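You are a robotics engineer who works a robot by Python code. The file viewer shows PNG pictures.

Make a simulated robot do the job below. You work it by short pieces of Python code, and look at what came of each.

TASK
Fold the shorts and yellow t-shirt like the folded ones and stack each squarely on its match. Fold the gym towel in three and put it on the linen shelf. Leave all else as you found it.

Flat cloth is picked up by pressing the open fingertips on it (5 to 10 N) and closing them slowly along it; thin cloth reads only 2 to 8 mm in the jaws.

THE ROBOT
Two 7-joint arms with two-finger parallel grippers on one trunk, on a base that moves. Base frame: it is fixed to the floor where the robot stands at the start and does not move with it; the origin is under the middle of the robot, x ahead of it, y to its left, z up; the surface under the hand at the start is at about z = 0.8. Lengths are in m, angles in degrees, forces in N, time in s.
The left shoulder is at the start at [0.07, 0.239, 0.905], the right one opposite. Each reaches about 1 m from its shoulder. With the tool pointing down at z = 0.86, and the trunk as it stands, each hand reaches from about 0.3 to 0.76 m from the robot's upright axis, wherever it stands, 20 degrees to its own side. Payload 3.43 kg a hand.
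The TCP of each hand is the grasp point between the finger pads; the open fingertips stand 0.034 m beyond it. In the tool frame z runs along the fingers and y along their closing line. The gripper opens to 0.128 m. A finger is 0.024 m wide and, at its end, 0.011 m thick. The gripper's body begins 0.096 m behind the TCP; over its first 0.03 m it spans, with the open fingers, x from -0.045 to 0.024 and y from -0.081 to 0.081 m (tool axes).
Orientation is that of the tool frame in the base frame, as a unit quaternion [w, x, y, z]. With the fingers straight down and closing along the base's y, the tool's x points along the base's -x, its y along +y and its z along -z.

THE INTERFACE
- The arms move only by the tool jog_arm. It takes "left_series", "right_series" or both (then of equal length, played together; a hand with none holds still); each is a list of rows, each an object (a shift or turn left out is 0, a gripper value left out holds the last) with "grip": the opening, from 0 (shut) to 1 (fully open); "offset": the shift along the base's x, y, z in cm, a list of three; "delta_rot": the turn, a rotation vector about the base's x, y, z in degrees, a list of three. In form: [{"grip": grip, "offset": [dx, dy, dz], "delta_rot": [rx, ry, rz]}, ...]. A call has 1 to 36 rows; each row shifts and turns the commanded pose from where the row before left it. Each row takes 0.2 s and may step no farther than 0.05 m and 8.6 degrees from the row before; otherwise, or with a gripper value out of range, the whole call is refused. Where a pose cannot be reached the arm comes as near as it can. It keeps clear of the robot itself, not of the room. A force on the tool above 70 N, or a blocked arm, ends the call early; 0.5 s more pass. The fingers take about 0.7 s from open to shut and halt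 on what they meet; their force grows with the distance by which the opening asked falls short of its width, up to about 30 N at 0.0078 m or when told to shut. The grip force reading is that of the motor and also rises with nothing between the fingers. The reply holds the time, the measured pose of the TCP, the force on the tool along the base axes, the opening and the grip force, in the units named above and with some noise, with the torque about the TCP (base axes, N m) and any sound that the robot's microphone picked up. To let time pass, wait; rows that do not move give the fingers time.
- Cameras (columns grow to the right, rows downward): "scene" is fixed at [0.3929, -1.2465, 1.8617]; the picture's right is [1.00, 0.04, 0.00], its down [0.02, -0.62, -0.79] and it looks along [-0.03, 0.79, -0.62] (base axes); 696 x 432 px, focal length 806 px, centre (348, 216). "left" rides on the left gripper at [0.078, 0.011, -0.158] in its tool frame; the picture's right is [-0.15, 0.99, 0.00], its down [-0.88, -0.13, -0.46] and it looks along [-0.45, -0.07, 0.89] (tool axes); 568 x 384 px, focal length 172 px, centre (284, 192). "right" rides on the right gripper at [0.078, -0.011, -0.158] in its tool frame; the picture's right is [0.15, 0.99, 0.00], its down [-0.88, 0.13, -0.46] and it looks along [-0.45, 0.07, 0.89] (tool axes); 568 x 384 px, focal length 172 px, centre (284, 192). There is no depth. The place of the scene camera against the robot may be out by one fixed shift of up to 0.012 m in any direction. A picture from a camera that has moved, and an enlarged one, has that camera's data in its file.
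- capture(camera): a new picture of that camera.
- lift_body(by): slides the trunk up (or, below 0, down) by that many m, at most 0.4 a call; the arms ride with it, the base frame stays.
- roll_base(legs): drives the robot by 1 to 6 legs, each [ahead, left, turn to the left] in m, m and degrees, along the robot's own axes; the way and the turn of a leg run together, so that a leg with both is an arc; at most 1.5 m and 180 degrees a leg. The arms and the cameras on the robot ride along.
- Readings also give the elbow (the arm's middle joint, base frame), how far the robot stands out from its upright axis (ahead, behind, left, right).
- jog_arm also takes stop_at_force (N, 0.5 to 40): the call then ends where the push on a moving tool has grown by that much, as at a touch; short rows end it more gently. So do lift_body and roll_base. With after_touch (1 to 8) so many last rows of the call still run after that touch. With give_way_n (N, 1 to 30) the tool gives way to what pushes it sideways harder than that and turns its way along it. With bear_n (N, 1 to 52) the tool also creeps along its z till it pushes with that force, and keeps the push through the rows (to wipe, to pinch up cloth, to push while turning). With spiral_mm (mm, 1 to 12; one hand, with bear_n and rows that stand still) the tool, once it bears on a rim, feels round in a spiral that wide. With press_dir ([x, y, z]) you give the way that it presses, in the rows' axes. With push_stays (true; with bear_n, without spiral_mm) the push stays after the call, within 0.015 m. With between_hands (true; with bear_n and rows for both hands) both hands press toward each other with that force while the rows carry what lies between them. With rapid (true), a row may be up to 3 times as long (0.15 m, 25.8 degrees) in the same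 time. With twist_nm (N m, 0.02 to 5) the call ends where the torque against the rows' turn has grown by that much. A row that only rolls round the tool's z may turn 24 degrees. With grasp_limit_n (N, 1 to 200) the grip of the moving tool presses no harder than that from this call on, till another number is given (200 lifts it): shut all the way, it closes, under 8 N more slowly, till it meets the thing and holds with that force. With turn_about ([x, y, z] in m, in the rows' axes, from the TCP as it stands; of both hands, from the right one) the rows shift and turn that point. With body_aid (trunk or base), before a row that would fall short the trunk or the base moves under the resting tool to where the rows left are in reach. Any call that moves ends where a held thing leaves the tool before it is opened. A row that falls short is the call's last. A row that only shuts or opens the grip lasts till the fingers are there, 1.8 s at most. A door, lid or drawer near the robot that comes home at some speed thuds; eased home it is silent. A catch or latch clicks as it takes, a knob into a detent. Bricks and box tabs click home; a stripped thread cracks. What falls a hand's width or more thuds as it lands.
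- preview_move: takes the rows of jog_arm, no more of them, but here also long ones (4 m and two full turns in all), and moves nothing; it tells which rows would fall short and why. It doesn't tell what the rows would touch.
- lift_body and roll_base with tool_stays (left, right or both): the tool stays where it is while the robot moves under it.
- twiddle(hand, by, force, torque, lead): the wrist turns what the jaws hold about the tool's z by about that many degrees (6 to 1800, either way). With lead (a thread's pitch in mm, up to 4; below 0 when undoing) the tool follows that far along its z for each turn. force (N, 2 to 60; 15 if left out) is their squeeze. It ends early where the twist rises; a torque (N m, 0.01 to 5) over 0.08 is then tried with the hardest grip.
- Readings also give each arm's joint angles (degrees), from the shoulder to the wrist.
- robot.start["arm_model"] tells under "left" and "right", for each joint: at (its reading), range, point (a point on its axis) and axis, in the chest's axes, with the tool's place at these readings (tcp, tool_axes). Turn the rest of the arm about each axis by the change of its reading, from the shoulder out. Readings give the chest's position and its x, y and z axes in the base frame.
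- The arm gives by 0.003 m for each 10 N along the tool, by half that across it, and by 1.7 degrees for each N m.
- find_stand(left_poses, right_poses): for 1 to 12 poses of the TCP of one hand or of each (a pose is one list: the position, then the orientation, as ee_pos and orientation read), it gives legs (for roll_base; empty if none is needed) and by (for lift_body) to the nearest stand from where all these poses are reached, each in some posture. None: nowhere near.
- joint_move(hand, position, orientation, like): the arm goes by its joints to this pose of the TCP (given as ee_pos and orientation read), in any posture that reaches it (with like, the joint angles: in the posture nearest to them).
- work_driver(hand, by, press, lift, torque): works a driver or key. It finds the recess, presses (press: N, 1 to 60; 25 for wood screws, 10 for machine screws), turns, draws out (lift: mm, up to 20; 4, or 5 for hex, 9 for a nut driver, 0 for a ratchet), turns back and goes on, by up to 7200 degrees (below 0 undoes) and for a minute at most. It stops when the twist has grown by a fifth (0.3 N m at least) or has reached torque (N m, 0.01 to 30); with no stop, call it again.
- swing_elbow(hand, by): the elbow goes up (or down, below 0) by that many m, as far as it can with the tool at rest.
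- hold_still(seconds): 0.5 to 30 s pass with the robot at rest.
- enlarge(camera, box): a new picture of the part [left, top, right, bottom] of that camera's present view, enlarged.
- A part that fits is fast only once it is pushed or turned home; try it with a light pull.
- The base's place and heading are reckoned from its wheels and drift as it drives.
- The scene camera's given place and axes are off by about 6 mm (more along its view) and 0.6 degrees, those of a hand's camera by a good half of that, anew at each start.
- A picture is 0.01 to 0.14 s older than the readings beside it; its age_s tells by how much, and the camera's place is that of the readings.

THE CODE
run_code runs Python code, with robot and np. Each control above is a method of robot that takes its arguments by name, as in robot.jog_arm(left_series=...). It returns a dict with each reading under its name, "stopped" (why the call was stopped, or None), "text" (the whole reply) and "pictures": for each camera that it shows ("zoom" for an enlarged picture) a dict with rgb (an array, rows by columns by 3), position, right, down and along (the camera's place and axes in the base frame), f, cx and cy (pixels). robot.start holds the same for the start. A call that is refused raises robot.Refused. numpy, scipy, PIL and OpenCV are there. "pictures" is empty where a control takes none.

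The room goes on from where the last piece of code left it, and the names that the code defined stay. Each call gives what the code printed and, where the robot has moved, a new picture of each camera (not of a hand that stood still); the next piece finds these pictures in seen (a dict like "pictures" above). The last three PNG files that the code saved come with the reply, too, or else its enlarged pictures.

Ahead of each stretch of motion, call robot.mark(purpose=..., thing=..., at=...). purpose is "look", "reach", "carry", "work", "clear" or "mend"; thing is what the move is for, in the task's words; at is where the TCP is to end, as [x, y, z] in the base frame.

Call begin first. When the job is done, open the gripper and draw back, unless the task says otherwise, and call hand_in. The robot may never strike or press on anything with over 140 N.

Request:
begin()

```text
The code runs in /workdir/runs/start0.
time_s: 0.0
left_ee_pos: [0.5192, 0.0575, 0.9846]
left_orientation: [-0.001, 0.0, 1.0, 0.0]
left_ft_force: [0.0, 0.0, 0.0]
left_wrist_torque: [0.0, 0.0, 0.0]
left_opening: 0.128
left_gripper_force: 0.0
left_joint angles: [129.6, 21.5, -96.1, 93.3, -52.9, 96.6, -107.9]
left_elbow: [0.388, 0.367, 1.164]
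right_ee_pos: [0.4068, -0.3284, 1.0192]
right_orientation: [-0.001, 0.0, 1.0, 0.001]
right_ft_force: [0.0, 0.0, 0.0]
right_wrist_torque: [0.0, 0.0, 0.0]
right_opening: 0.128
right_gripper_force: 0.0
right_joint angles: [158.6, 53.5, -120.4, 111.0, -45.5, 103.3, -127.9]
right_elbow: [0.187, -0.567, 1.157]
trunk travel left (down, up): [-0.385, 0.555]
robot x, y, heading: [-0.0016, -0.0003, -0.1]
stands out: [0.57, 0.3, 0.44, 0.65]
chest position: [0.003, -0.001, 0.9044]
chest axes: [[1.0, 0.0, -0.0032], [0.0, 1.0, 0.001], [0.0032, -0.001, 1.0]]
at 0 s; pictures: scene, right, left
```

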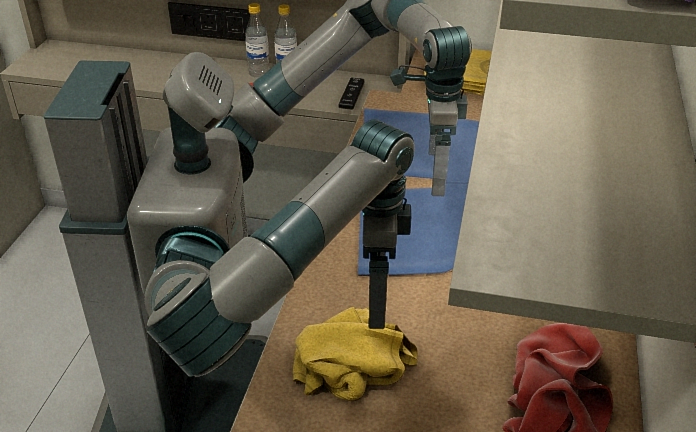

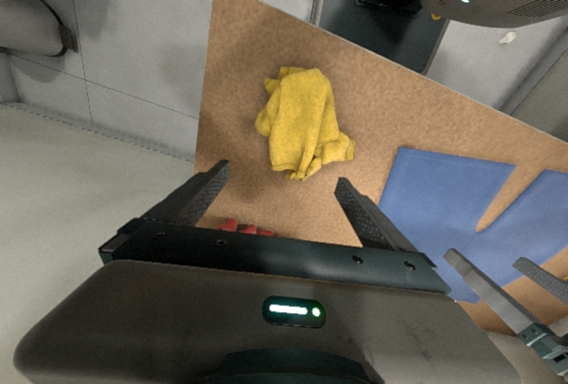

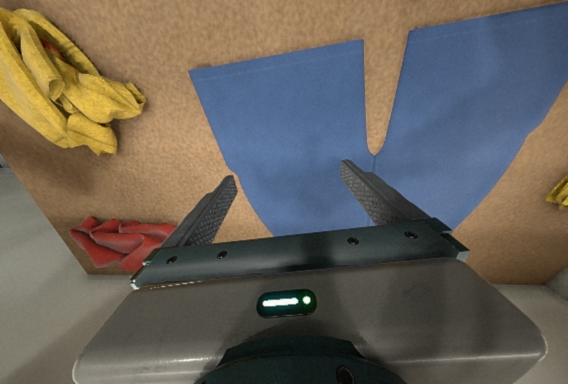

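```python
import numpy as np, cv2
from PIL import Image
print(robot.start.keys())
for k,v in robot.start.items():
    if k not in ('pictures','text'): print(k, v)
for c,p in robot.start['pictures'].items():
    print(c, {k:v for k,v in p.items() if k!='rgb'})
r=robot.enlarge(camera='scene', box=[340,0,696,220])
r=robot.enlarge(camera='scene', box=[280,220,696,432])
r=robot.enlarge(camera='scene', box=[400,20,520,140])
```

```text
dict_keys(['stopped', 'text', 'time_s', 'left_ee_pos', 'left_orientation', 'left_ft_force', 'left_wrist_torque', 'left_opening', 'left_gripper_force', 'left_joint angles', 'left_elbow', 'right_ee_pos', 'right_orientation', 'right_ft_force', 'right_wrist_torque', 'right_opening', 'right_gripper_force', 'right_joint angles', 'right_elbow', 'trunk travel left (down, up)', 'robot x, y, heading', 'stands out', 'chest position', 'chest axes', 'pictures', 'arm_model'])
stopped None
time_s 0.0
left_ee_pos [0.5192, 0.0575, 0.9846]
left_orientation [-0.001, 0.0, 1.0, 0.0]
left_ft_force [0.0, 0.0, 0.0]
left_wrist_torque [0.0, 0.0, 0.0]
left_opening 0.128
left_gripper_force 0.0
left_joint angles [129.6, 21.5, -96.1, 93.3, -52.9, 96.6, -107.9]
left_elbow [0.388, 0.367, 1.164]
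right_ee_pos [0.4068, -0.3284, 1.0192]
right_orientation [-0.001, 0.0, 1.0, 0.001]
right_ft_force [0.0, 0.0, 0.0]
right_wrist_torque [0.0, 0.0, 0.0]
right_opening 0.128
right_gripper_force 0.0
right_joint angles [158.6, 53.5, -120.4, 111.0, -45.5, 103.3, -127.9]
right_elbow [0.187, -0.567, 1.157]
trunk travel left (down, up) [-0.385, 0.555]
robot x, y, heading [-0.0016, -0.0003, -0.1]
stands out [0.57, 0.3, 0.44, 0.65]
chest position [0.003, -0.001, 0.9044]
chest axes [[1.0, 0.0, -0.0032], [0.0, 1.0, 0.001], [0.0032, -0.001, 1.0]]
arm_model {'left': {'at': [129.61, 21.54, -96.07, 93.33, -52.87, 96.61, -107.95], 'range': [[-66.0, 170.0], [-23.0, 147.0], [-147.0, 147.0], [2.0, 144.0], [-164.0, 164.0], [-115.0, 115.0], [-172.0, 172.0]], 'point': [[0.0671, 0.1642, 0.0004], [0.0671, 0.2404, 0.0003], [0.1589, 0.2876, 0.0768], [0.3846, 0.3677, 0.2602], [0.4415, 0.2762, 0.2927], [0.5115, 0.06, 0.3198], [0.5118, 0.0599, 0.2648]], 'axis': [[0.0, -1.0, 0.001], [-0.6401, 0.0008, 0.7683], [-0.7147, -0.3677, -0.595], [0.6067, 0.0975, -0.7889], [-0.3059, 0.9446, -0.1185], [0.9512, 0.3086, 0.0045], [-0.0053, 0.0019, 1.0]], 'slides': [False, False, False, False, False, False, False], 'tcp': [0.5128, 0.0595, 0.0838], 'tool_axes': [[-1.0, -0.0005, -0.0053], [-0.0005, 1.0, -0.0019], [0.0053, -0.0019, -1.0]]}, 'right': {'at': [158.6, 53.5, -120.41, 111.01, -45.53, 103.32, -127.95], 'range': [[-66.0, 170.0], [-23.0, 147.0], [-147.0, 147.0], [2.0, 144.0], [-164.0, 164.0], [-115.0, 115.0], [-172.0, 172.0]], 'point': [[0.0671, -0.1623, 0.0007], [0.0671, -0.2385, 0.0008], [0.0947, -0.3417, 0.0722], [0.1829, -0.5658, 0.2538], [0.2623, -0.5017, 0.3012], [0.3991, -0.326, 0.3545], [0.3993, -0.3261, 0.2995]], 'axis': [[0.0, -1.0, 0.001], [0.9322, -0.0004, -0.3619], [0.2153, -0.8032, 0.5554], [-0.6567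, 0.3019, 0.6911], [0.5976, 0.7673, 0.2326], [-0.7883, 0.6152, -0.0042], [0.0047, -0.0008, -1.0]], 'slides': [False, False, False, False, False, False, False], 'tcp': [0.4002, -0.3262, 0.1185], 'tool_axes': [[-1.0, 0.0004, -0.0047], [0.0004, 1.0, -0.0008], [0.0047, -0.0008, -1.0]]}}
scene {'position': array([ 0.3929, -1.2465,  1.8617]), 'right': array([0.9992, 0.0402, 0.    ]), 'down': array([ 0.0248, -0.6166, -0.7869]), 'along': array([-0.0316,  0.7863, -0.6171]), 'f': 806.1, 'cx': 348.0, 'cy': 216.0, 'age_s': 0.111}
right {'position': array([ 0.329 , -0.3403,  1.178 ]), 'right': array([-0.1451,  0.9895,  0.0015]), 'down': array([0.8811, 0.1284, 0.4552]), 'along': array([ 0.4503,  0.0674, -0.8903]), 'f': 171.8, 'cx': 284.0, 'cy': 192.0, 'age_s': 0.023}
left {'position': array([0.4424, 0.0693, 1.1429]), 'right': array([1.469e-01, 9.892e-01, 5.000e-04]), 'down': array([ 0.8804, -0.131 ,  0.4556]), 'along': array([ 0.4508, -0.0665, -0.8902]), 'f': 171.8, 'cx': 284.0, 'cy': 192.0, 'age_s': 0.036}
at 0 s; pictures: 002_zoom.png, 003_zoom.png, 004_zoom.png
```

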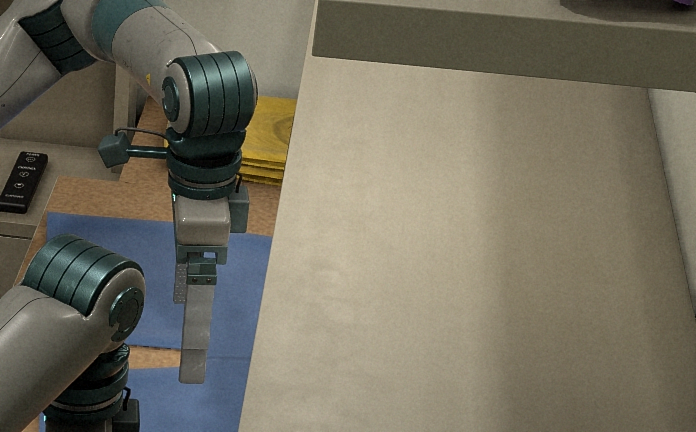

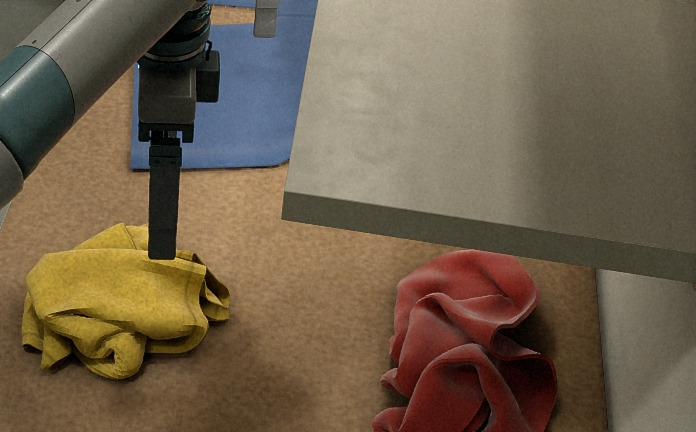

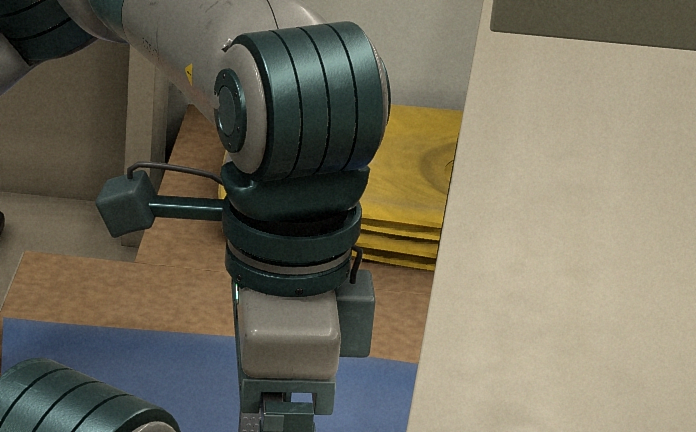

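```python
import os
print(os.listdir('.'))
def save(p,name,scale=1):
    im=Image.fromarray(p['rgb'])
    if scale!=1: im=im.resize((int(im.width*scale),int(im.height*scale)),Image.LANCZOS)
    im.save(name)
save(robot.start['pictures']['left'],'l0.png',2)
save(robot.start['pictures']['right'],'r0.png',2)
save(robot.start['pictures']['scene'],'s0.png',2)
```

```text
['now.json', '.link', '.new', '.mark', '.shown', 'printed.txt', 'pics']
at 0 s; pictures: l0.png, r0.png, s0.png
```

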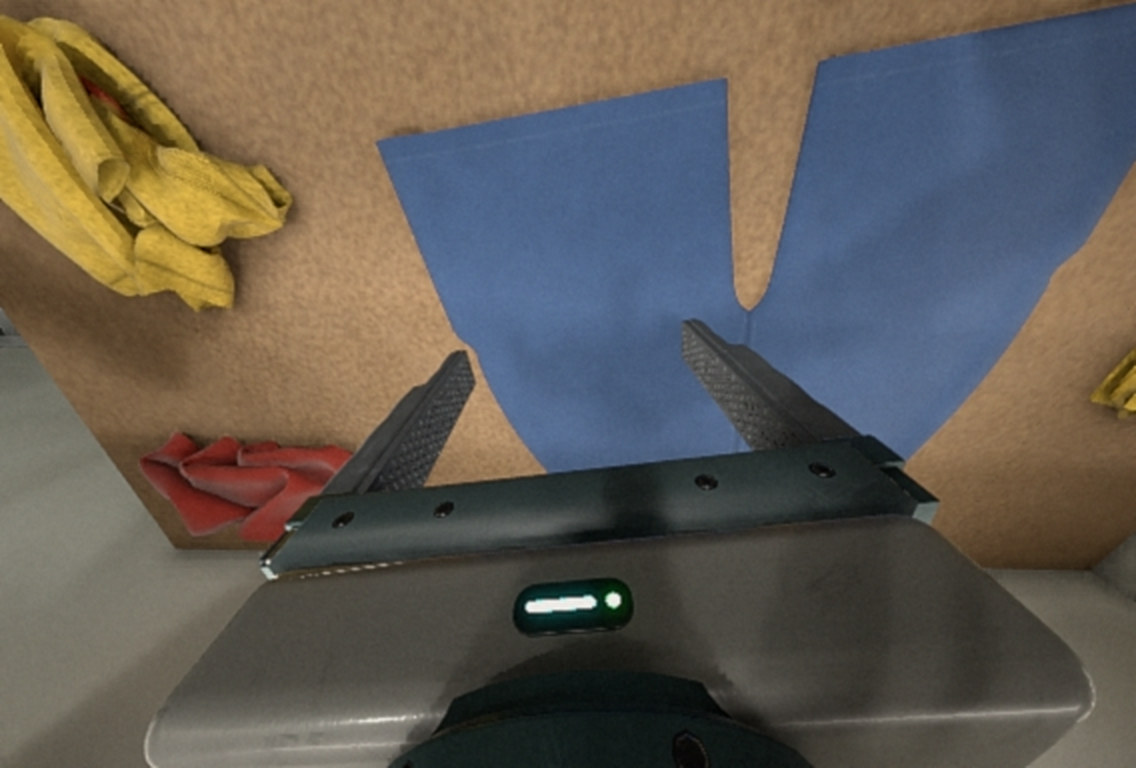

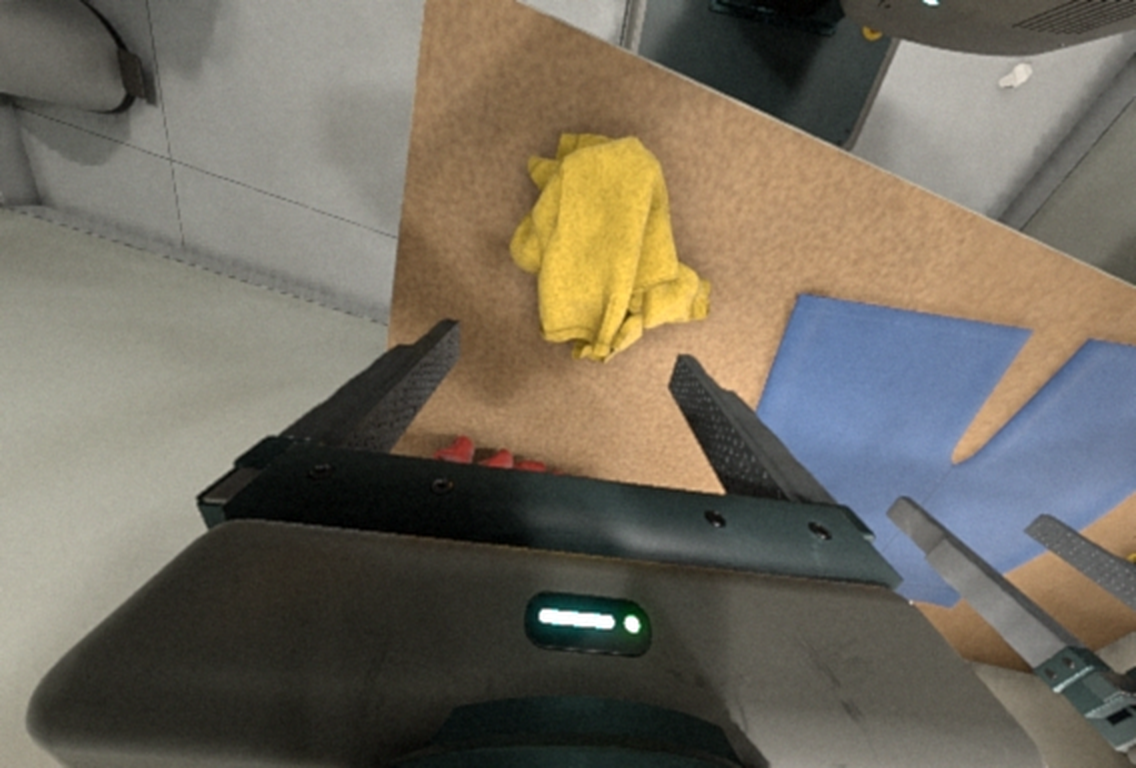

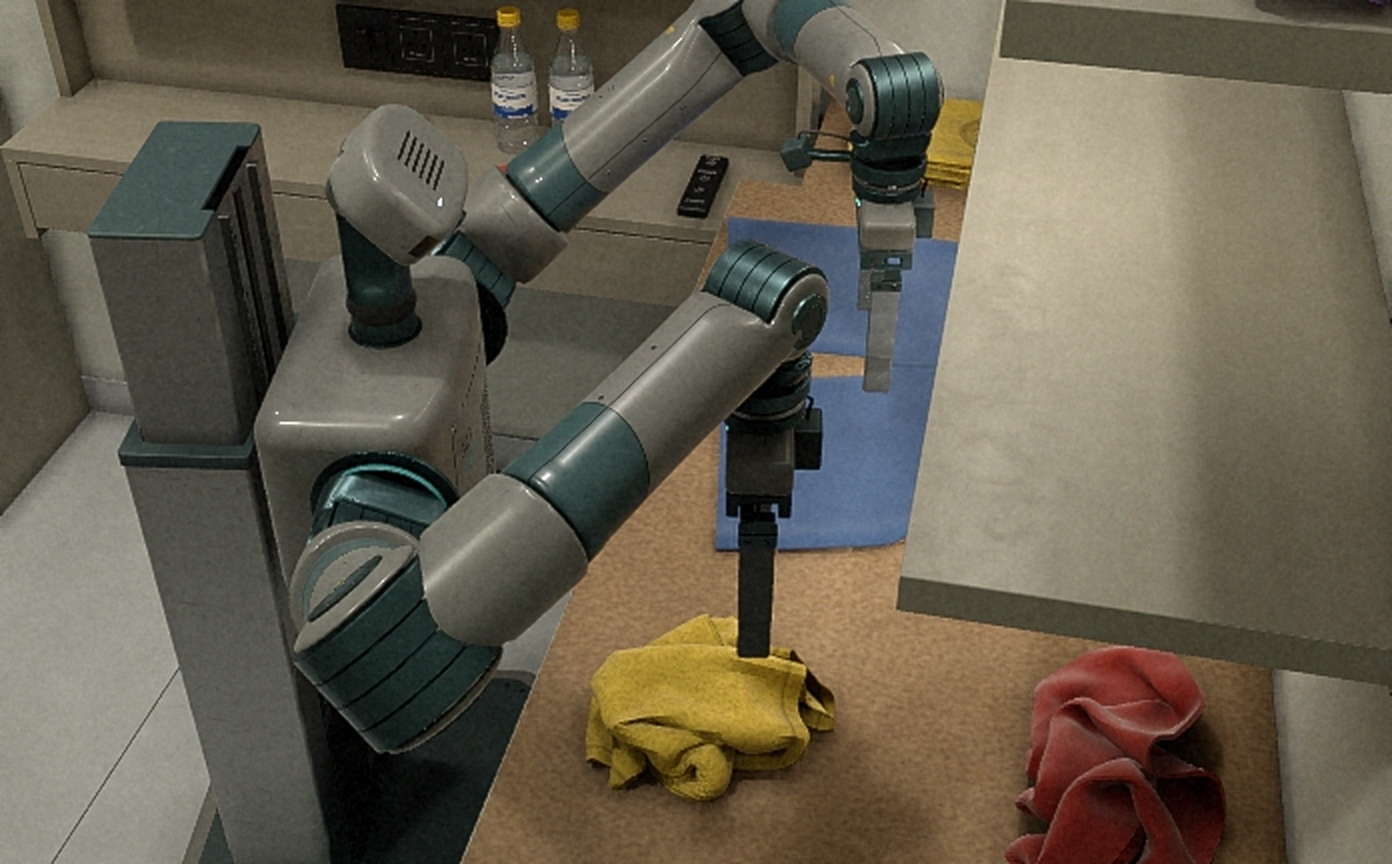

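```python
def ray(p,u,v):
    d=p['along']+p['right']*(u-p['cx'])/p['f']+p['down']*(v-p['cy'])/p['f']
    return d/np.linalg.norm(d)
def onz(p,u,v,z=0.8):
    d=ray(p,u,v); t=(z-p['position'][2])/d[2]
    return p['position']+t*d
def proj(p,X):
    X=np.asarray(X,float); d=X-p['position']
    z=d@p['along']
    return np.stack([p['cx']+p['f']*(d@p['right'])/z, p['cy']+p['f']*(d@p['down'])/z],-1), z
def tri(obs):
    A=np.zeros((3,3));b=np.zeros(3)
    for p,u,v in obs:
        d=ray(p,u,v);M=np.eye(3)-np.outer(d,d);A+=M;b+=M@p['position']
    X=np.linalg.solve(A,b)
    res=[np.linalg.norm(np.cross(X-p['position'],ray(p,u,v))) for p,u,v in obs]
    return X,res
def top(p,name=None,z=0.8,xr=(0.1,1.1),yr=(-0.8,1.1),s=700,grid=0.1):
    # image up = +x, image left = +y
    H=int((xr[1]-xr[0])*s);W=int((yr[1]-yr[0])*s)
    xs=xr[1]-(np.arange(H)+.5)/s; ys=yr[1]-(np.arange(W)+.5)/s
    X,Y=np.meshgrid(xs,ys,indexing='ij')
    P=np.stack([X,Y,np.full_like(X,z)],-1)
    uv,zz=proj(p,P)
    uv=uv-0.5; uv[zz<=0.01]=-100
    im=cv2.remap(p['rgb'],uv[...,0].astype(np.float32),uv[...,1].astype(np.float32),cv2.INTER_CUBIC)
    im=np.ascontiguousarray(im)
    if grid:
        ov=im.copy()
        for x in np.arange(np.ceil(xr[0]/grid-1e-6)*grid,xr[1]+1e-6,grid):
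            r=int(round((xr[1]-x)*s)); cv2.line(ov,(0,r),(W,r),(255,255,255),1)
        for y in np.arange(np.ceil(yr[0]/grid-1e-6)*grid,yr[1]+1e-6,grid):
            c=int(round((yr[1]-y)*s)); cv2.line(ov,(c,0),(c,H),(255,255,255),1)
        im=cv2.addWeighted(ov,0.3,im,0.7,0)
        for x in np.arange(np.ceil(xr[0]/grid-1e-6)*grid,xr[1]+1e-6,grid):
            r=int(round((xr[1]-x)*s)); cv2.putText(im,'%.2f'%x,(2,r-2),0,0.4,(0,255,0),1)
        for y in np.arange(np.ceil(yr[0]/grid-1e-6)*grid,yr[1]+1e-6,grid):
            c=int(round((yr[1]-y)*s)); cv2.putText(im,'%.2f'%y,(c+2,12),0,0.4,(0,255,255),1)
    if name: Image.fromarray(im).save(name)
    return im
P0=robot.start['pictures']
for c in ('left','right','scene'): top(P0[c],'t_%s.png'%c)
```

```text
at 0 s; pictures: t_left.png, t_right.png, t_scene.png
```

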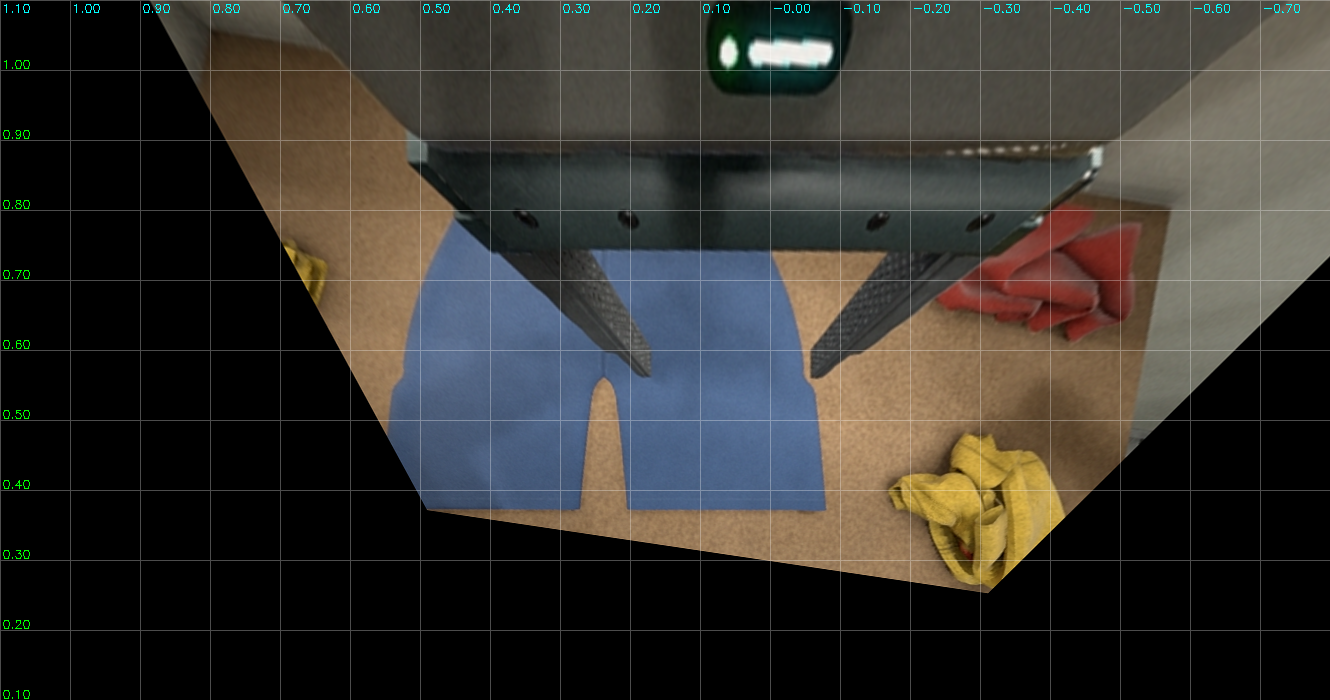

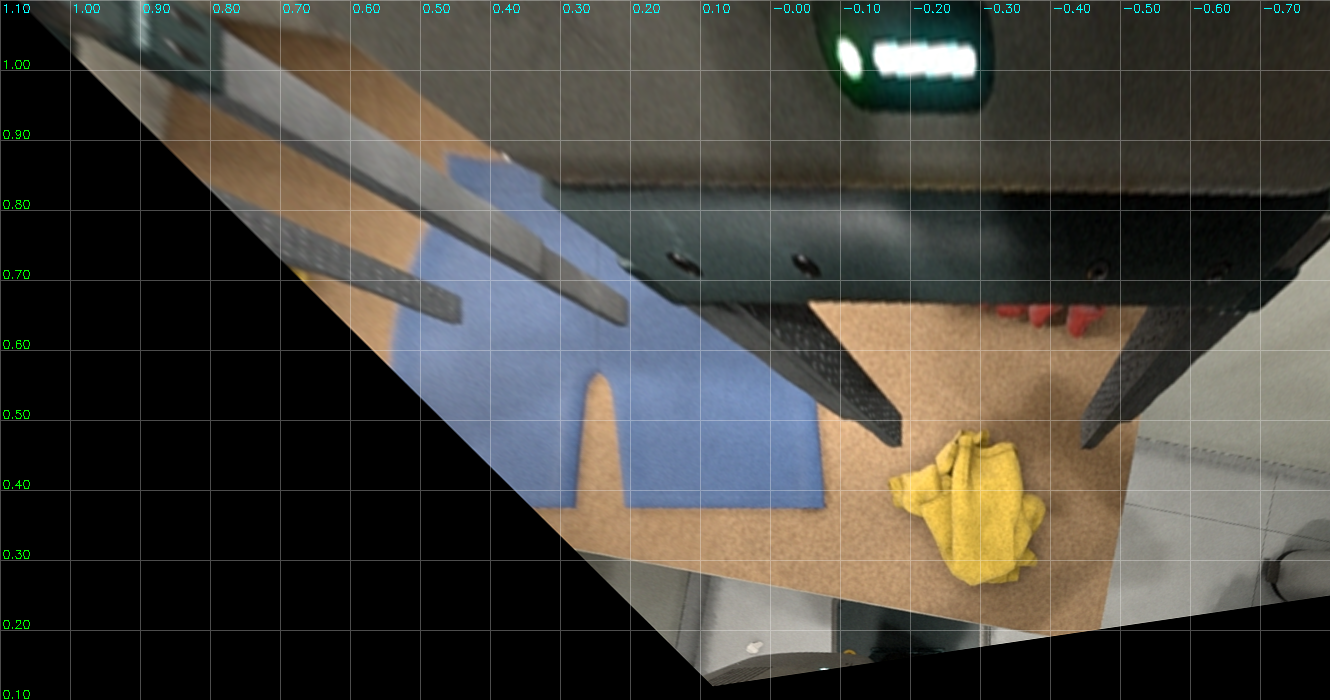

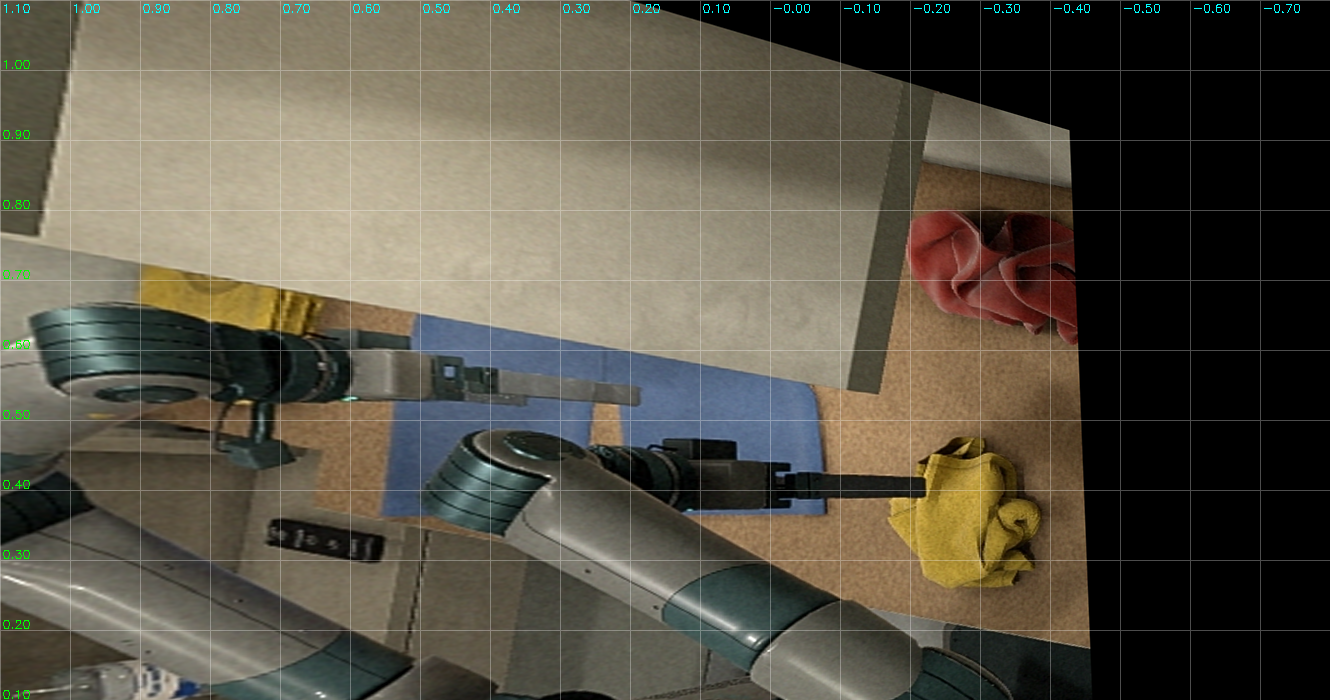

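```python
S=P0['scene'];L=P0['left'];R=P0['right']
np.set_printoptions(precision=3,suppress=True)
# table back edge
b1=onz(S,1272/2,670/2); b2=onz(S,1287/2,860/2); print('back',b1,b2)
b3=onz(L,175/2,548/2); b4=onz(L,1090/2,570/2); print(b3,b4)
f1=onz(S,465/2,860/2); f2=onz(S,570/2,595/2); f3=onz(S,740/2,180/2); print('front',f1,f2,f3)
print(onz(R,520/2,2/2),onz(R,1135/2,285/2), onz(R,425/2,2/2),onz(R,390/2,340/2))
d=f3-f1; print(np.degrees(np.arctan2(d[0],d[1])))
d=b4-b3; print(np.degrees(np.arctan2(d[0],d[1])))
th=np.radians(10)
ev=np.array([np.sin(th),np.cos(th),0]); eu=np.array([np.cos(th),-np.sin(th),0])
for q in (b1,b2,b3,b4,f1,f2,f3): print(q@eu,q@ev)
def onplane(p,u,v,n,c):
    d=ray(p,u,v); t=(c-p['position']@n)/(d@n); return p['position']+t*d
for c in (0.90,0.91,0.93):
    X=onplane(S,1345/2,92/2,eu,c); X2=onplane(S,1391/2,320/2,eu,c); print(c,X,X2)
# shorts triangulate
print(tri([(L,378/2,143/2),(R,799/2,294/2),(S,716/2,550/2)]))
print(tri([(L,727/2,79/2),(R,1033/2,330/2)]))
print(tri([(L,748/2,310/2),(R,955/2,464/2)]))
robot.enlarge(camera='scene', box=[580,0,696,72])
robot.enlarge(camera='scene', box=[440,260,696,432])
robot.enlarge(camera='left', box=[0,0,170,170])
```

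```text
back [ 0.869 -0.219  0.8  ] [ 0.832 -0.427  0.8  ]
[ 0.8   -0.573  0.8  ] [1.056 0.798 0.8  ]
front [ 0.177 -0.454  0.8  ] [ 0.23  -0.148  0.8  ] [0.375 0.653 0.8  ]
[ 0.191 -0.398  0.8  ] [0.313 0.277 0.8  ] [ 0.202 -0.472  0.8  ] [ 0.493 -0.524  0.8  ]
10.175568000988417
10.571640335667889
0.8941589210969425 -0.06472584473157689
0.8931160350915125 -0.27640303869694094
0.8876874951131222 -0.42491935666659425
0.9015943932028266 0.9689293250190302
0.25281356853314596 -0.41605711592989963
0.2517620341272982 -0.10587295858822193
0.25625724528799526 0.7077668463132636
0.9 [0.941 0.151 1.186] [ 0.875 -0.219  1.179]
0.91 [0.959 0.198 1.163] [ 0.892 -0.185  1.156]
0.93 [0.996 0.292 1.117] [ 0.924 -0.115  1.11 ]
(array([ 0.371, -0.079,  0.8  ]), [np.float64(0.001377575264202331), np.float64(0.0039399358056689555), np.float64(0.005230963599841737)])
(array([0.374, 0.203, 0.802]), [np.float64(0.0004923603331382751), np.float64(0.0004923603331382526)])
(array([0.559, 0.231, 0.809]), [np.float64(0.0020947276899442287), np.float64(0.0020947276899443033)])
at 0 s; pictures: 005_zoom.png, 006_zoom.png, 007_zoom.png
```

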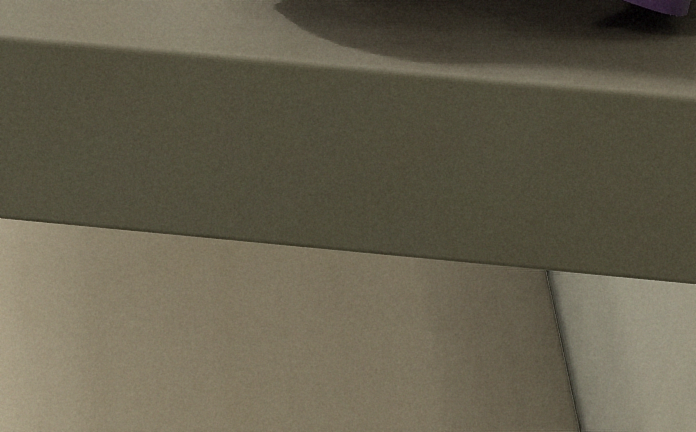

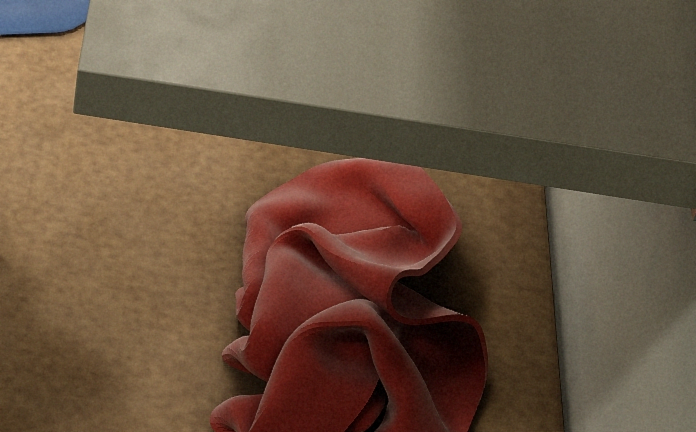

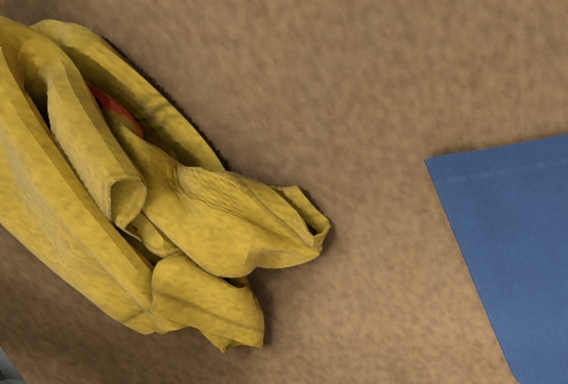

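```python
th=np.radians(10.3)
ev=np.array([np.sin(th),np.cos(th),0]); eu=np.array([np.cos(th),-np.sin(th),0]); ez=np.array([0,0,1.])
def uv(q): q=np.asarray(q); return np.array([q@eu,q@ev,q[2]])
def W(u,v,z): return u*eu+v*ev+z*ez
for z in (1.10,1.15,1.18,1.2,1.25):
    a=onz(S,901/2,577/2,z); b=onz(S,997/2,58/2,z); c=onz(S,1391/2,640/2,z); d=onz(S,1345/2,92/2,z)
    print(z,uv(a),uv(b),uv(c),uv(d))
a=onz(S,901/2,577/2,1.18)
print(onplane(S,897/2,609/2,ev,uv(a)[1]))
# upper shelf
print(uv(onplane(S,1003/2,0/2,ev,uv(a)[1])),uv(onplane(S,1000/2,56/2,ev,uv(a)[1])),uv(onplane(S,1391/2,92/2,ev,uv(a)[1])))
for q in (b1,b2,b3,b4,f1,f2,f3): print(uv(q))
print(uv(robot.start['left_ee_pos']),uv(robot.start['right_ee_pos']))
robot.enlarge(camera='scene', box=[440,0,556,72])
robot.enlarge(camera='left', box=[468,130,568,330])
robot.enlarge(camera='right', box=[420,220,568,384])
```

```text
1.1 [ 0.57  -0.335  1.1  ] [0.573 0.506 1.1  ] [ 0.892 -0.325  1.1  ] [0.935 0.503 1.1  ]
1.15 [ 0.573 -0.389  1.15 ] [0.576 0.397 1.15 ] [ 0.873 -0.379  1.15 ] [0.914 0.394 1.15 ]
1.18 [ 0.574 -0.421  1.18 ] [0.577 0.332 1.18 ] [ 0.862 -0.412  1.18 ] [0.901 0.329 1.18 ]
1.2 [ 0.575 -0.443  1.2  ] [0.578 0.288 1.2  ] [ 0.855 -0.434  1.2  ] [0.892 0.285 1.2  ]
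1.25 [ 0.578 -0.497  1.25 ] [0.58  0.179 1.25 ] [ 0.836 -0.489  1.25 ] [0.871 0.176 1.25 ]
[ 0.489 -0.517  1.153]
[ 0.593 -0.421  1.554] [ 0.595 -0.421  1.526] [ 0.773 -0.421  1.526]
[ 0.894 -0.06   0.8  ]
[ 0.895 -0.272  0.8  ]
[ 0.89 -0.42  0.8 ]
[0.897 0.974 0.8  ]
[ 0.255 -0.415  0.8  ]
[ 0.252 -0.105  0.8  ]
[0.253 0.709 0.8  ]
[0.501 0.149 0.985] [ 0.459 -0.25   1.019]
at 0 s; pictures: 008_zoom.png, 009_zoom.png, 010_zoom.png
```

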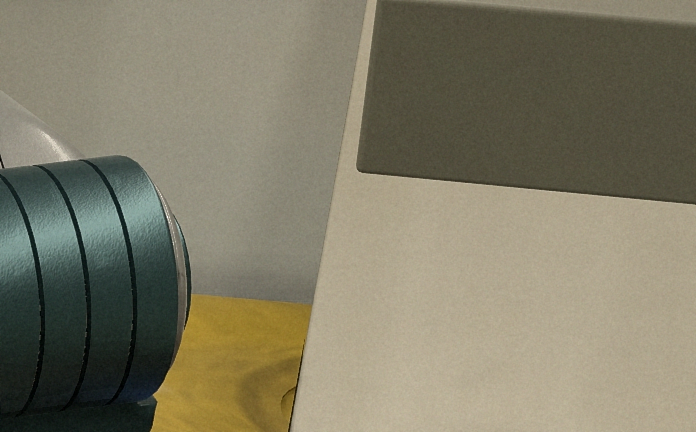

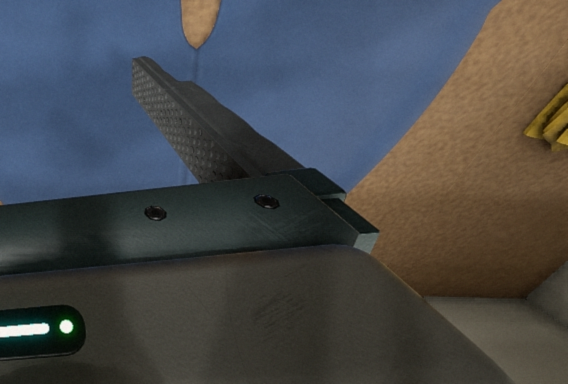

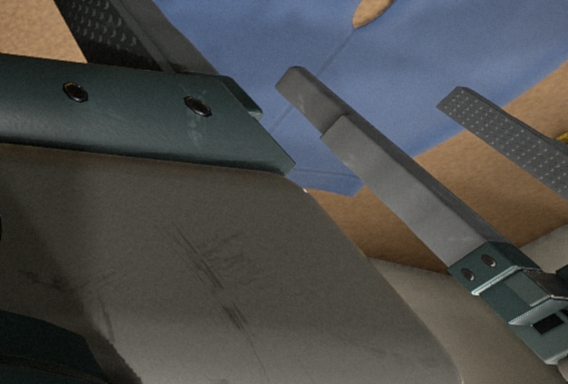

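```python
import time
from scipy.spatial.transform import Rotation as Rot, Slerp
from scipy.interpolate import PchipInterpolator, CubicSpline
ST=dict(robot.start)
def upd(r):
    for k,v in r.items():
        if k not in('pictures',): ST[k]=v
    return r
def q2R(q): return Rot.from_quat([q[1],q[2],q[3],q[0]])
def R2q(R): q=R.as_quat(); return [float(q[3]),float(q[0]),float(q[1]),float(q[2])]
def pose(h): return np.array(ST[h+'_ee_pos'],float), q2R(ST[h+'_orientation'])
RD=q2R([0,0,1,0])
def ori(yaw=0,pitch=0,roll=0,side=0):
    """yaw about z (base); pitch: fingers lean ahead; side: fingers lean to the left; roll about the tool axis (ccw from above)"""
    return Rot.from_euler('z',yaw,degrees=True)*Rot.from_euler('y',-pitch,degrees=True)*Rot.from_euler('x',side,degrees=True)*Rot.from_euler('z',roll,degrees=True)*RD
def rows_from(p0,R0,Ps,Rs,gs=None):
    rows=[];p=p0;R=R0
    for i,(P,Q) in enumerate(zip(Ps,Rs)):
        row={'offset':[float(x) for x in (np.array(P)-p)*100],'delta_rot':[float(x) for x in (Q*R.inv()).as_rotvec(degrees=True)]}
        if gs is not None and gs[i] is not None: row['grip']=float(np.clip(gs[i],0,1))
        rows.append(row);p=np.array(P);R=Q
    return rows
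AM=robot.start['arm_model']
def fk(h,q,chest=None,axes=None):
    m=AM[h]; T=np.eye(4); pts=[];axs=[]
    for i in range(7):
        a=np.array(m['axis'][i]);a/=np.linalg.norm(a);pt=np.array(m['point'][i])
        pts.append(T[:3,:3]@pt+T[:3,3]); axs.append(T[:3,:3]@a)
        Rm=Rot.from_rotvec(a*np.radians(q[i]-m['at'][i])).as_matrix()
        Ti=np.eye(4);Ti[:3,:3]=Rm;Ti[:3,3]=pt-Rm@pt;T=T@Ti
    tcp=T[:3,:3]@np.array(m['tcp'])+T[:3,3]; Rt=T[:3,:3]@np.array(m['tool_axes']).T
    C=np.array(ST['chest axes'] if axes is None else axes).T; c=np.array(ST['chest position'] if chest is None else chest)
    return C@tcp+c, C@Rt, np.array(pts)@C.T+c, np.array(axs)@C.T
for h in('left','right'):
    t,Rt,pts,ax=fk(h,ST[h+'_joint angles']); print(t,ST[h+'_ee_pos']); print(pts)
p0,R0=pose('left')
r=robot.preview_move(left_series=rows_from(p0,R0,[[0.42,0.42,1.25]],[ori(15,45)]))
print(r)
```

```text
[0.516 0.058 0.986] [0.5192, 0.0575, 0.9846]
[[0.07  0.163 0.905]
 [0.07  0.239 0.905]
 [0.162 0.286 0.981]
 [0.389 0.366 1.164]
 [0.446 0.275 1.196]
 [0.516 0.058 1.222]
 [0.516 0.058 1.167]]
[ 0.404 -0.327  1.021] [0.4068, -0.3284, 1.0192]
[[ 0.07  -0.163  0.905]
 [ 0.07  -0.24   0.905]
 [ 0.098 -0.343  0.976]
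 [ 0.187 -0.567  1.157]
 [ 0.266 -0.503  1.204]
 [ 0.403 -0.327  1.257]
 [ 0.403 -0.327  1.202]]
{'stopped': None, 'text': 'every row is in reach', 'every row is in reach': '', 'pictures': {}}
at 0 s; pictures: scene
```

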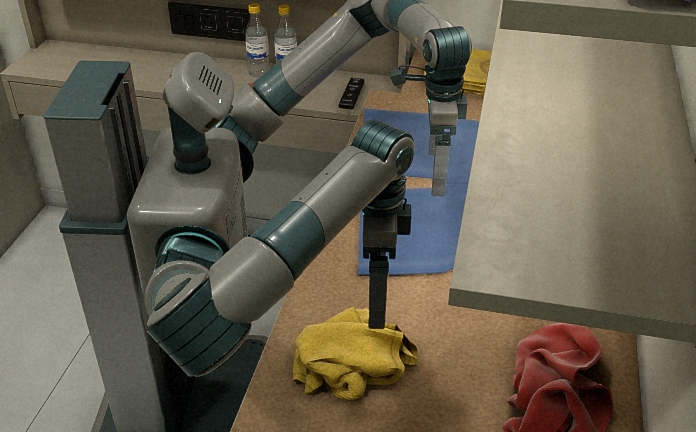

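```python
def plan(h,wps,v=0.04,w=7.5,ease=True,start=None):
    """wps: list of (pos,R,grip or None). returns dense smooth path + param by 'cost' (rows)"""
    p0,R0=pose(h) if start is None else start
    Ps=[p0]+[np.array(a[0],float) for a in wps]; Rs=[R0]+[a[1] for a in wps]
    seg=[max(np.linalg.norm(Ps[i+1]-Ps[i])/v,(Rs[i+1]*Rs[i].inv()).magnitude()*57.3/w,0.5) for i in range(len(wps))]
    return Ps,Rs,seg
def sample(Ps,Rs,seg,gs,n,ease=True):
    t=np.concatenate([[0],np.cumsum(seg)]);T=t[-1]
    s=np.arange(1,n+1)/n
    if ease and n>=4:
        wv=np.ones(n);wv[0]=wv[-1]=0.5; s=np.cumsum(wv)/wv.sum()
    tt=np.clip(s*T,0,T)
    P=PchipInterpolator(t,np.array(Ps))(tt); Q=Slerp(t,Rot.concatenate(Rs))(tt)
    G=[None]*n
    if any(g is not None for g in gs[1:]):
        gg=list(gs)
        for i in range(1,len(gg)):
            if gg[i] is None: gg[i]=gg[i-1]
        G=list(np.interp(tt,t,gg))
    return P,[Q[i] for i in range(n)],G
GR={'left':1.0,'right':1.0}
def build(left=None,right=None,v=0.04,w=7.5,ease=True,lim=(0.0495,8.5)):
    D={}
    for h,wp in(('left',left),('right',right)):
        if wp:
            wp=[tuple(a)+(None,)*(3-len(a)) for a in wp]
            D[h]=list(plan(h,wp,v,w))+[[GR[h]]+[a[2] for a in wp]]
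    if len(D)==2 and len(D['left'][2])==len(D['right'][2]):
        m=list(np.maximum(D['left'][2],D['right'][2])); D['left'][2]=m; D['right'][2]=m
    n=int(np.ceil(max(sum(d[2]) for d in D.values())))
    if ease and n>=3: n+=1
    while True:
        out={};ok=True
        for h,d in D.items():
            P,Q,G=sample(*d,n,ease); rows=rows_from(d[0][0],d[1][0],P,Q,G); out[h+'_series']=rows
            for r in rows:
                if np.linalg.norm(r['offset'])>lim[0]*100 or np.linalg.norm(r['delta_rot'])>lim[1]: ok=False
        if ok: return out
        n+=1
def brief(r,hands=('left','right')):
    print('t',r.get('time_s'),'stopped:',r.get('stopped'))
    for h in hands:
        if h+'_ee_pos' in r:
            print(' ',h,r[h+'_ee_pos'],'uv',uv(r[h+'_ee_pos']),'F',r.get(h+'_ft_force'),'open',r.get(h+'_opening'),'gf',r.get(h+'_gripper_force'),'elb',r.get(h+'_elbow'),'q',r.get(h+'_joint angles'))
    known={'stopped','text','time_s','pictures','chest axes','stands out'}
    for k,v in r.items():
        if k not in known and not k.startswith('left_') and not k.startswith('right_'): print('  ',k,v,end=';')
    print()
PIC=[]
def jog(ser,quiet=False,**kw):
    n=len(next(iter(ser.values()))); r=None
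    for i in range(0,n,36):
        part={k:v[i:i+36] for k,v in ser.items()}
        r=upd(robot.jog_arm(**part,**kw))
        for k,v in part.items():
            for row in v:
                if 'grip' in row: GR[k.split('_')[0]]=row['grip']
        if r['pictures']: PIC.append(r['pictures'])
        if r['stopped']: break
    if not quiet: brief(r,[k.split('_')[0] for k in ser])
    return r
def prev(ser):
    n=len(next(iter(ser.values())))
    if n>36:
        k=int(np.ceil(n/36)); s2={}
        for key,rows in ser.items():
            o=[]
            for i in range(0,n,k):
                off=np.sum([r.get('offset',[0,0,0]) for r in rows[i:i+k]],0); Q=Rot.identity()
                for r in rows[i:i+k]: Q=Rot.from_rotvec(r.get('delta_rot',[0,0,0]),degrees=True)*Q
                o.append({'offset':list(map(float,off)),'delta_rot':list(map(float,Q.as_rotvec(degrees=True)))})
            s2[key]=o
        ser=s2
    t=robot.preview_move(**ser)['text']; return t
def go(left=None,right=None,v=0.04,w=7.5,ease=True,check=True,**kw):
    ser=build(left,right,v,w,ease)
    if check:
        t=prev(ser)
        if 'every row is in reach' not in t: print('NOT MOVED:',t); raise RuntimeError('preview')
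    return jog(ser,**kw)
robot.mark(purpose='look',thing='the folded shorts, the folded t-shirts and the linen shelf',at=[0.52,0.45,1.2])
r=go(left=[([0.52,0.45,1.2],ori(10,30))])
save(r['pictures']['left'],'a.png',2); top(r['pictures']['left'],'b.png',yr=(-0.3,1.4),xr=(0.1,1.2))
```

```text
t 3.9 stopped: None
  left [0.5189, 0.451, 1.2008] uv [0.43  0.537 1.201] F [0.4, 0.1, 0.1] open 0.128 gf 0.1 elb [0.209, 0.556, 1.159] q [152.5, 51.8, -99.8, 79.8, -77.3, 112.0, -144.0]
   left joints allow a turn about the tool's z of [30.0, -320.0];   trunk travel left (down, up) [-0.385, 0.555];   robot x, y, heading [-0.0016, -0.0003, -0.1];   chest position [0.0023, 0.0001, 0.9034];
Traceback (most recent call last):
  File "code7", line 84, in <module>
    save(r['pictures']['left'],'a.png',2); top(r['pictures']['left'],'b.png',yr=(-0.3,1.4),xr=(0.1,1.2))
         ~~~~~~~~~~~~~^^^^^^^^
KeyError: 'left'
at 4 s; pictures: scene, left
```

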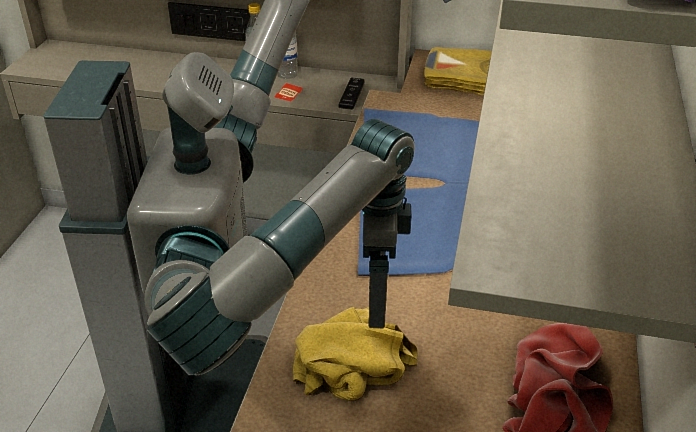

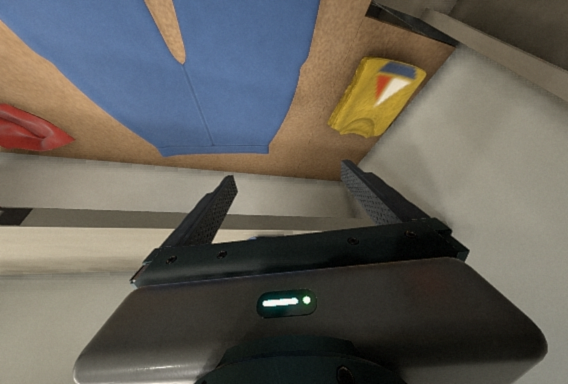

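```python
P1=dict(seen)
top(P1['left'],'b.png',yr=(-0.3,1.2),xr=(0.2,1.2),s=900)
r=robot.enlarge(camera='left', box=[310,35,450,150]); Z1=r['pictures']['zoom']; save(Z1,'c.png',1.5)
r=robot.enlarge(camera='scene', box=[400,30,516,102]); Z2=r['pictures']['zoom']; save(Z2,'d.png',1.5)
```

```text
at 4 s; pictures: b.png, c.png, d.png
```

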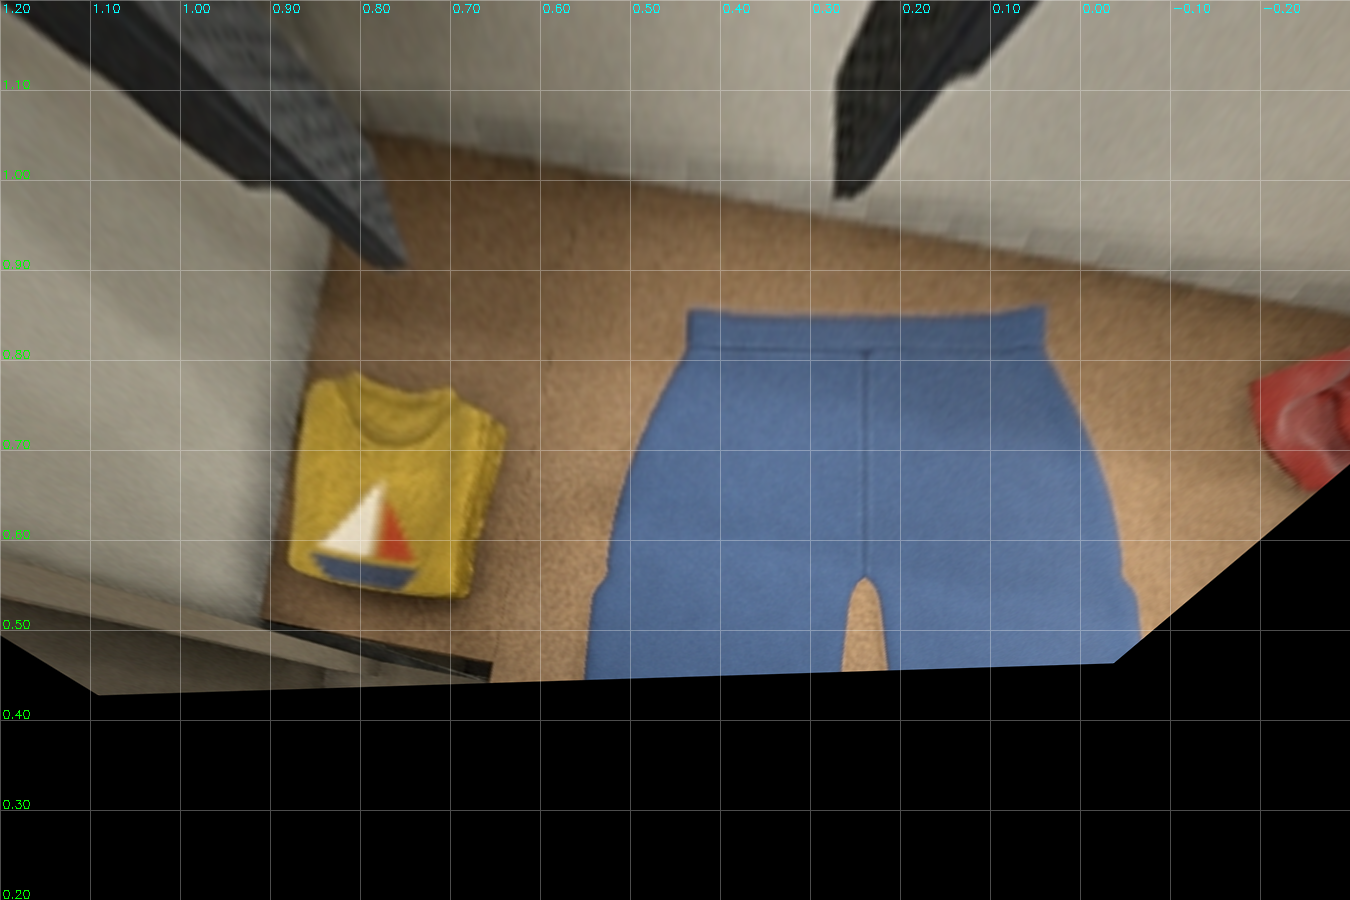

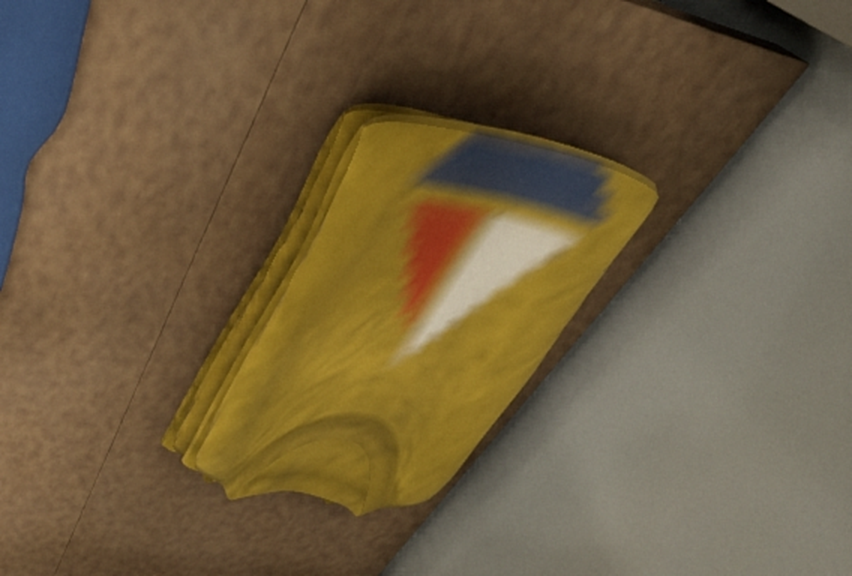

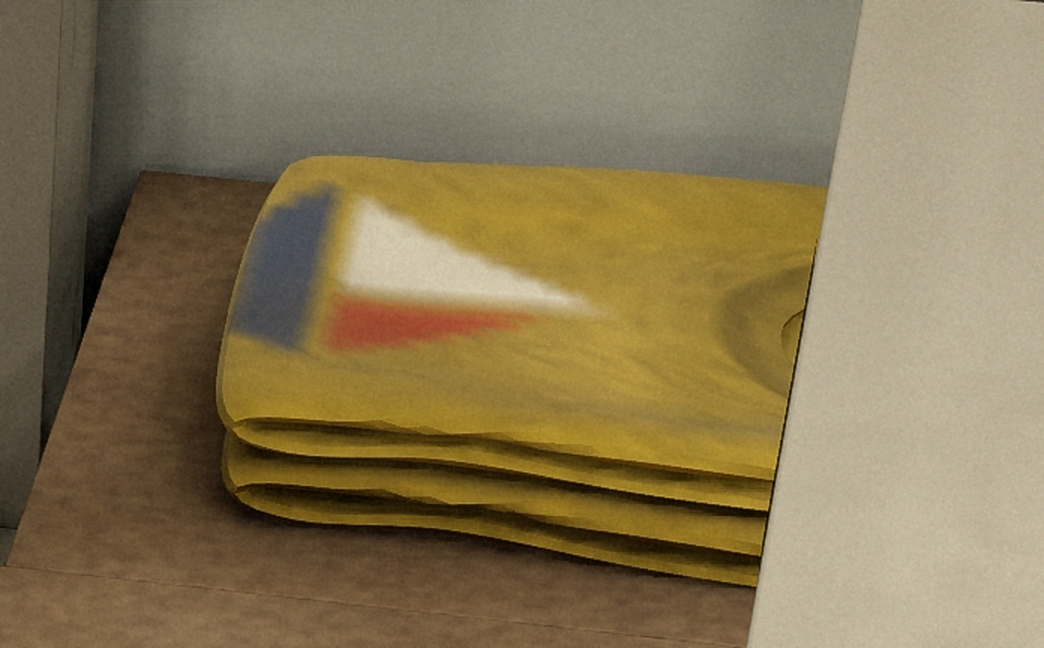

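```python
robot.enlarge(camera='left', box=[180,190,360,280]);robot.enlarge(camera='left', box=[0,170,120,270]);robot.enlarge(camera='left', box=[130,90,310,190])
```

```text
at 4 s; pictures: 018_zoom.png, 019_zoom.png, 020_zoom.png
```

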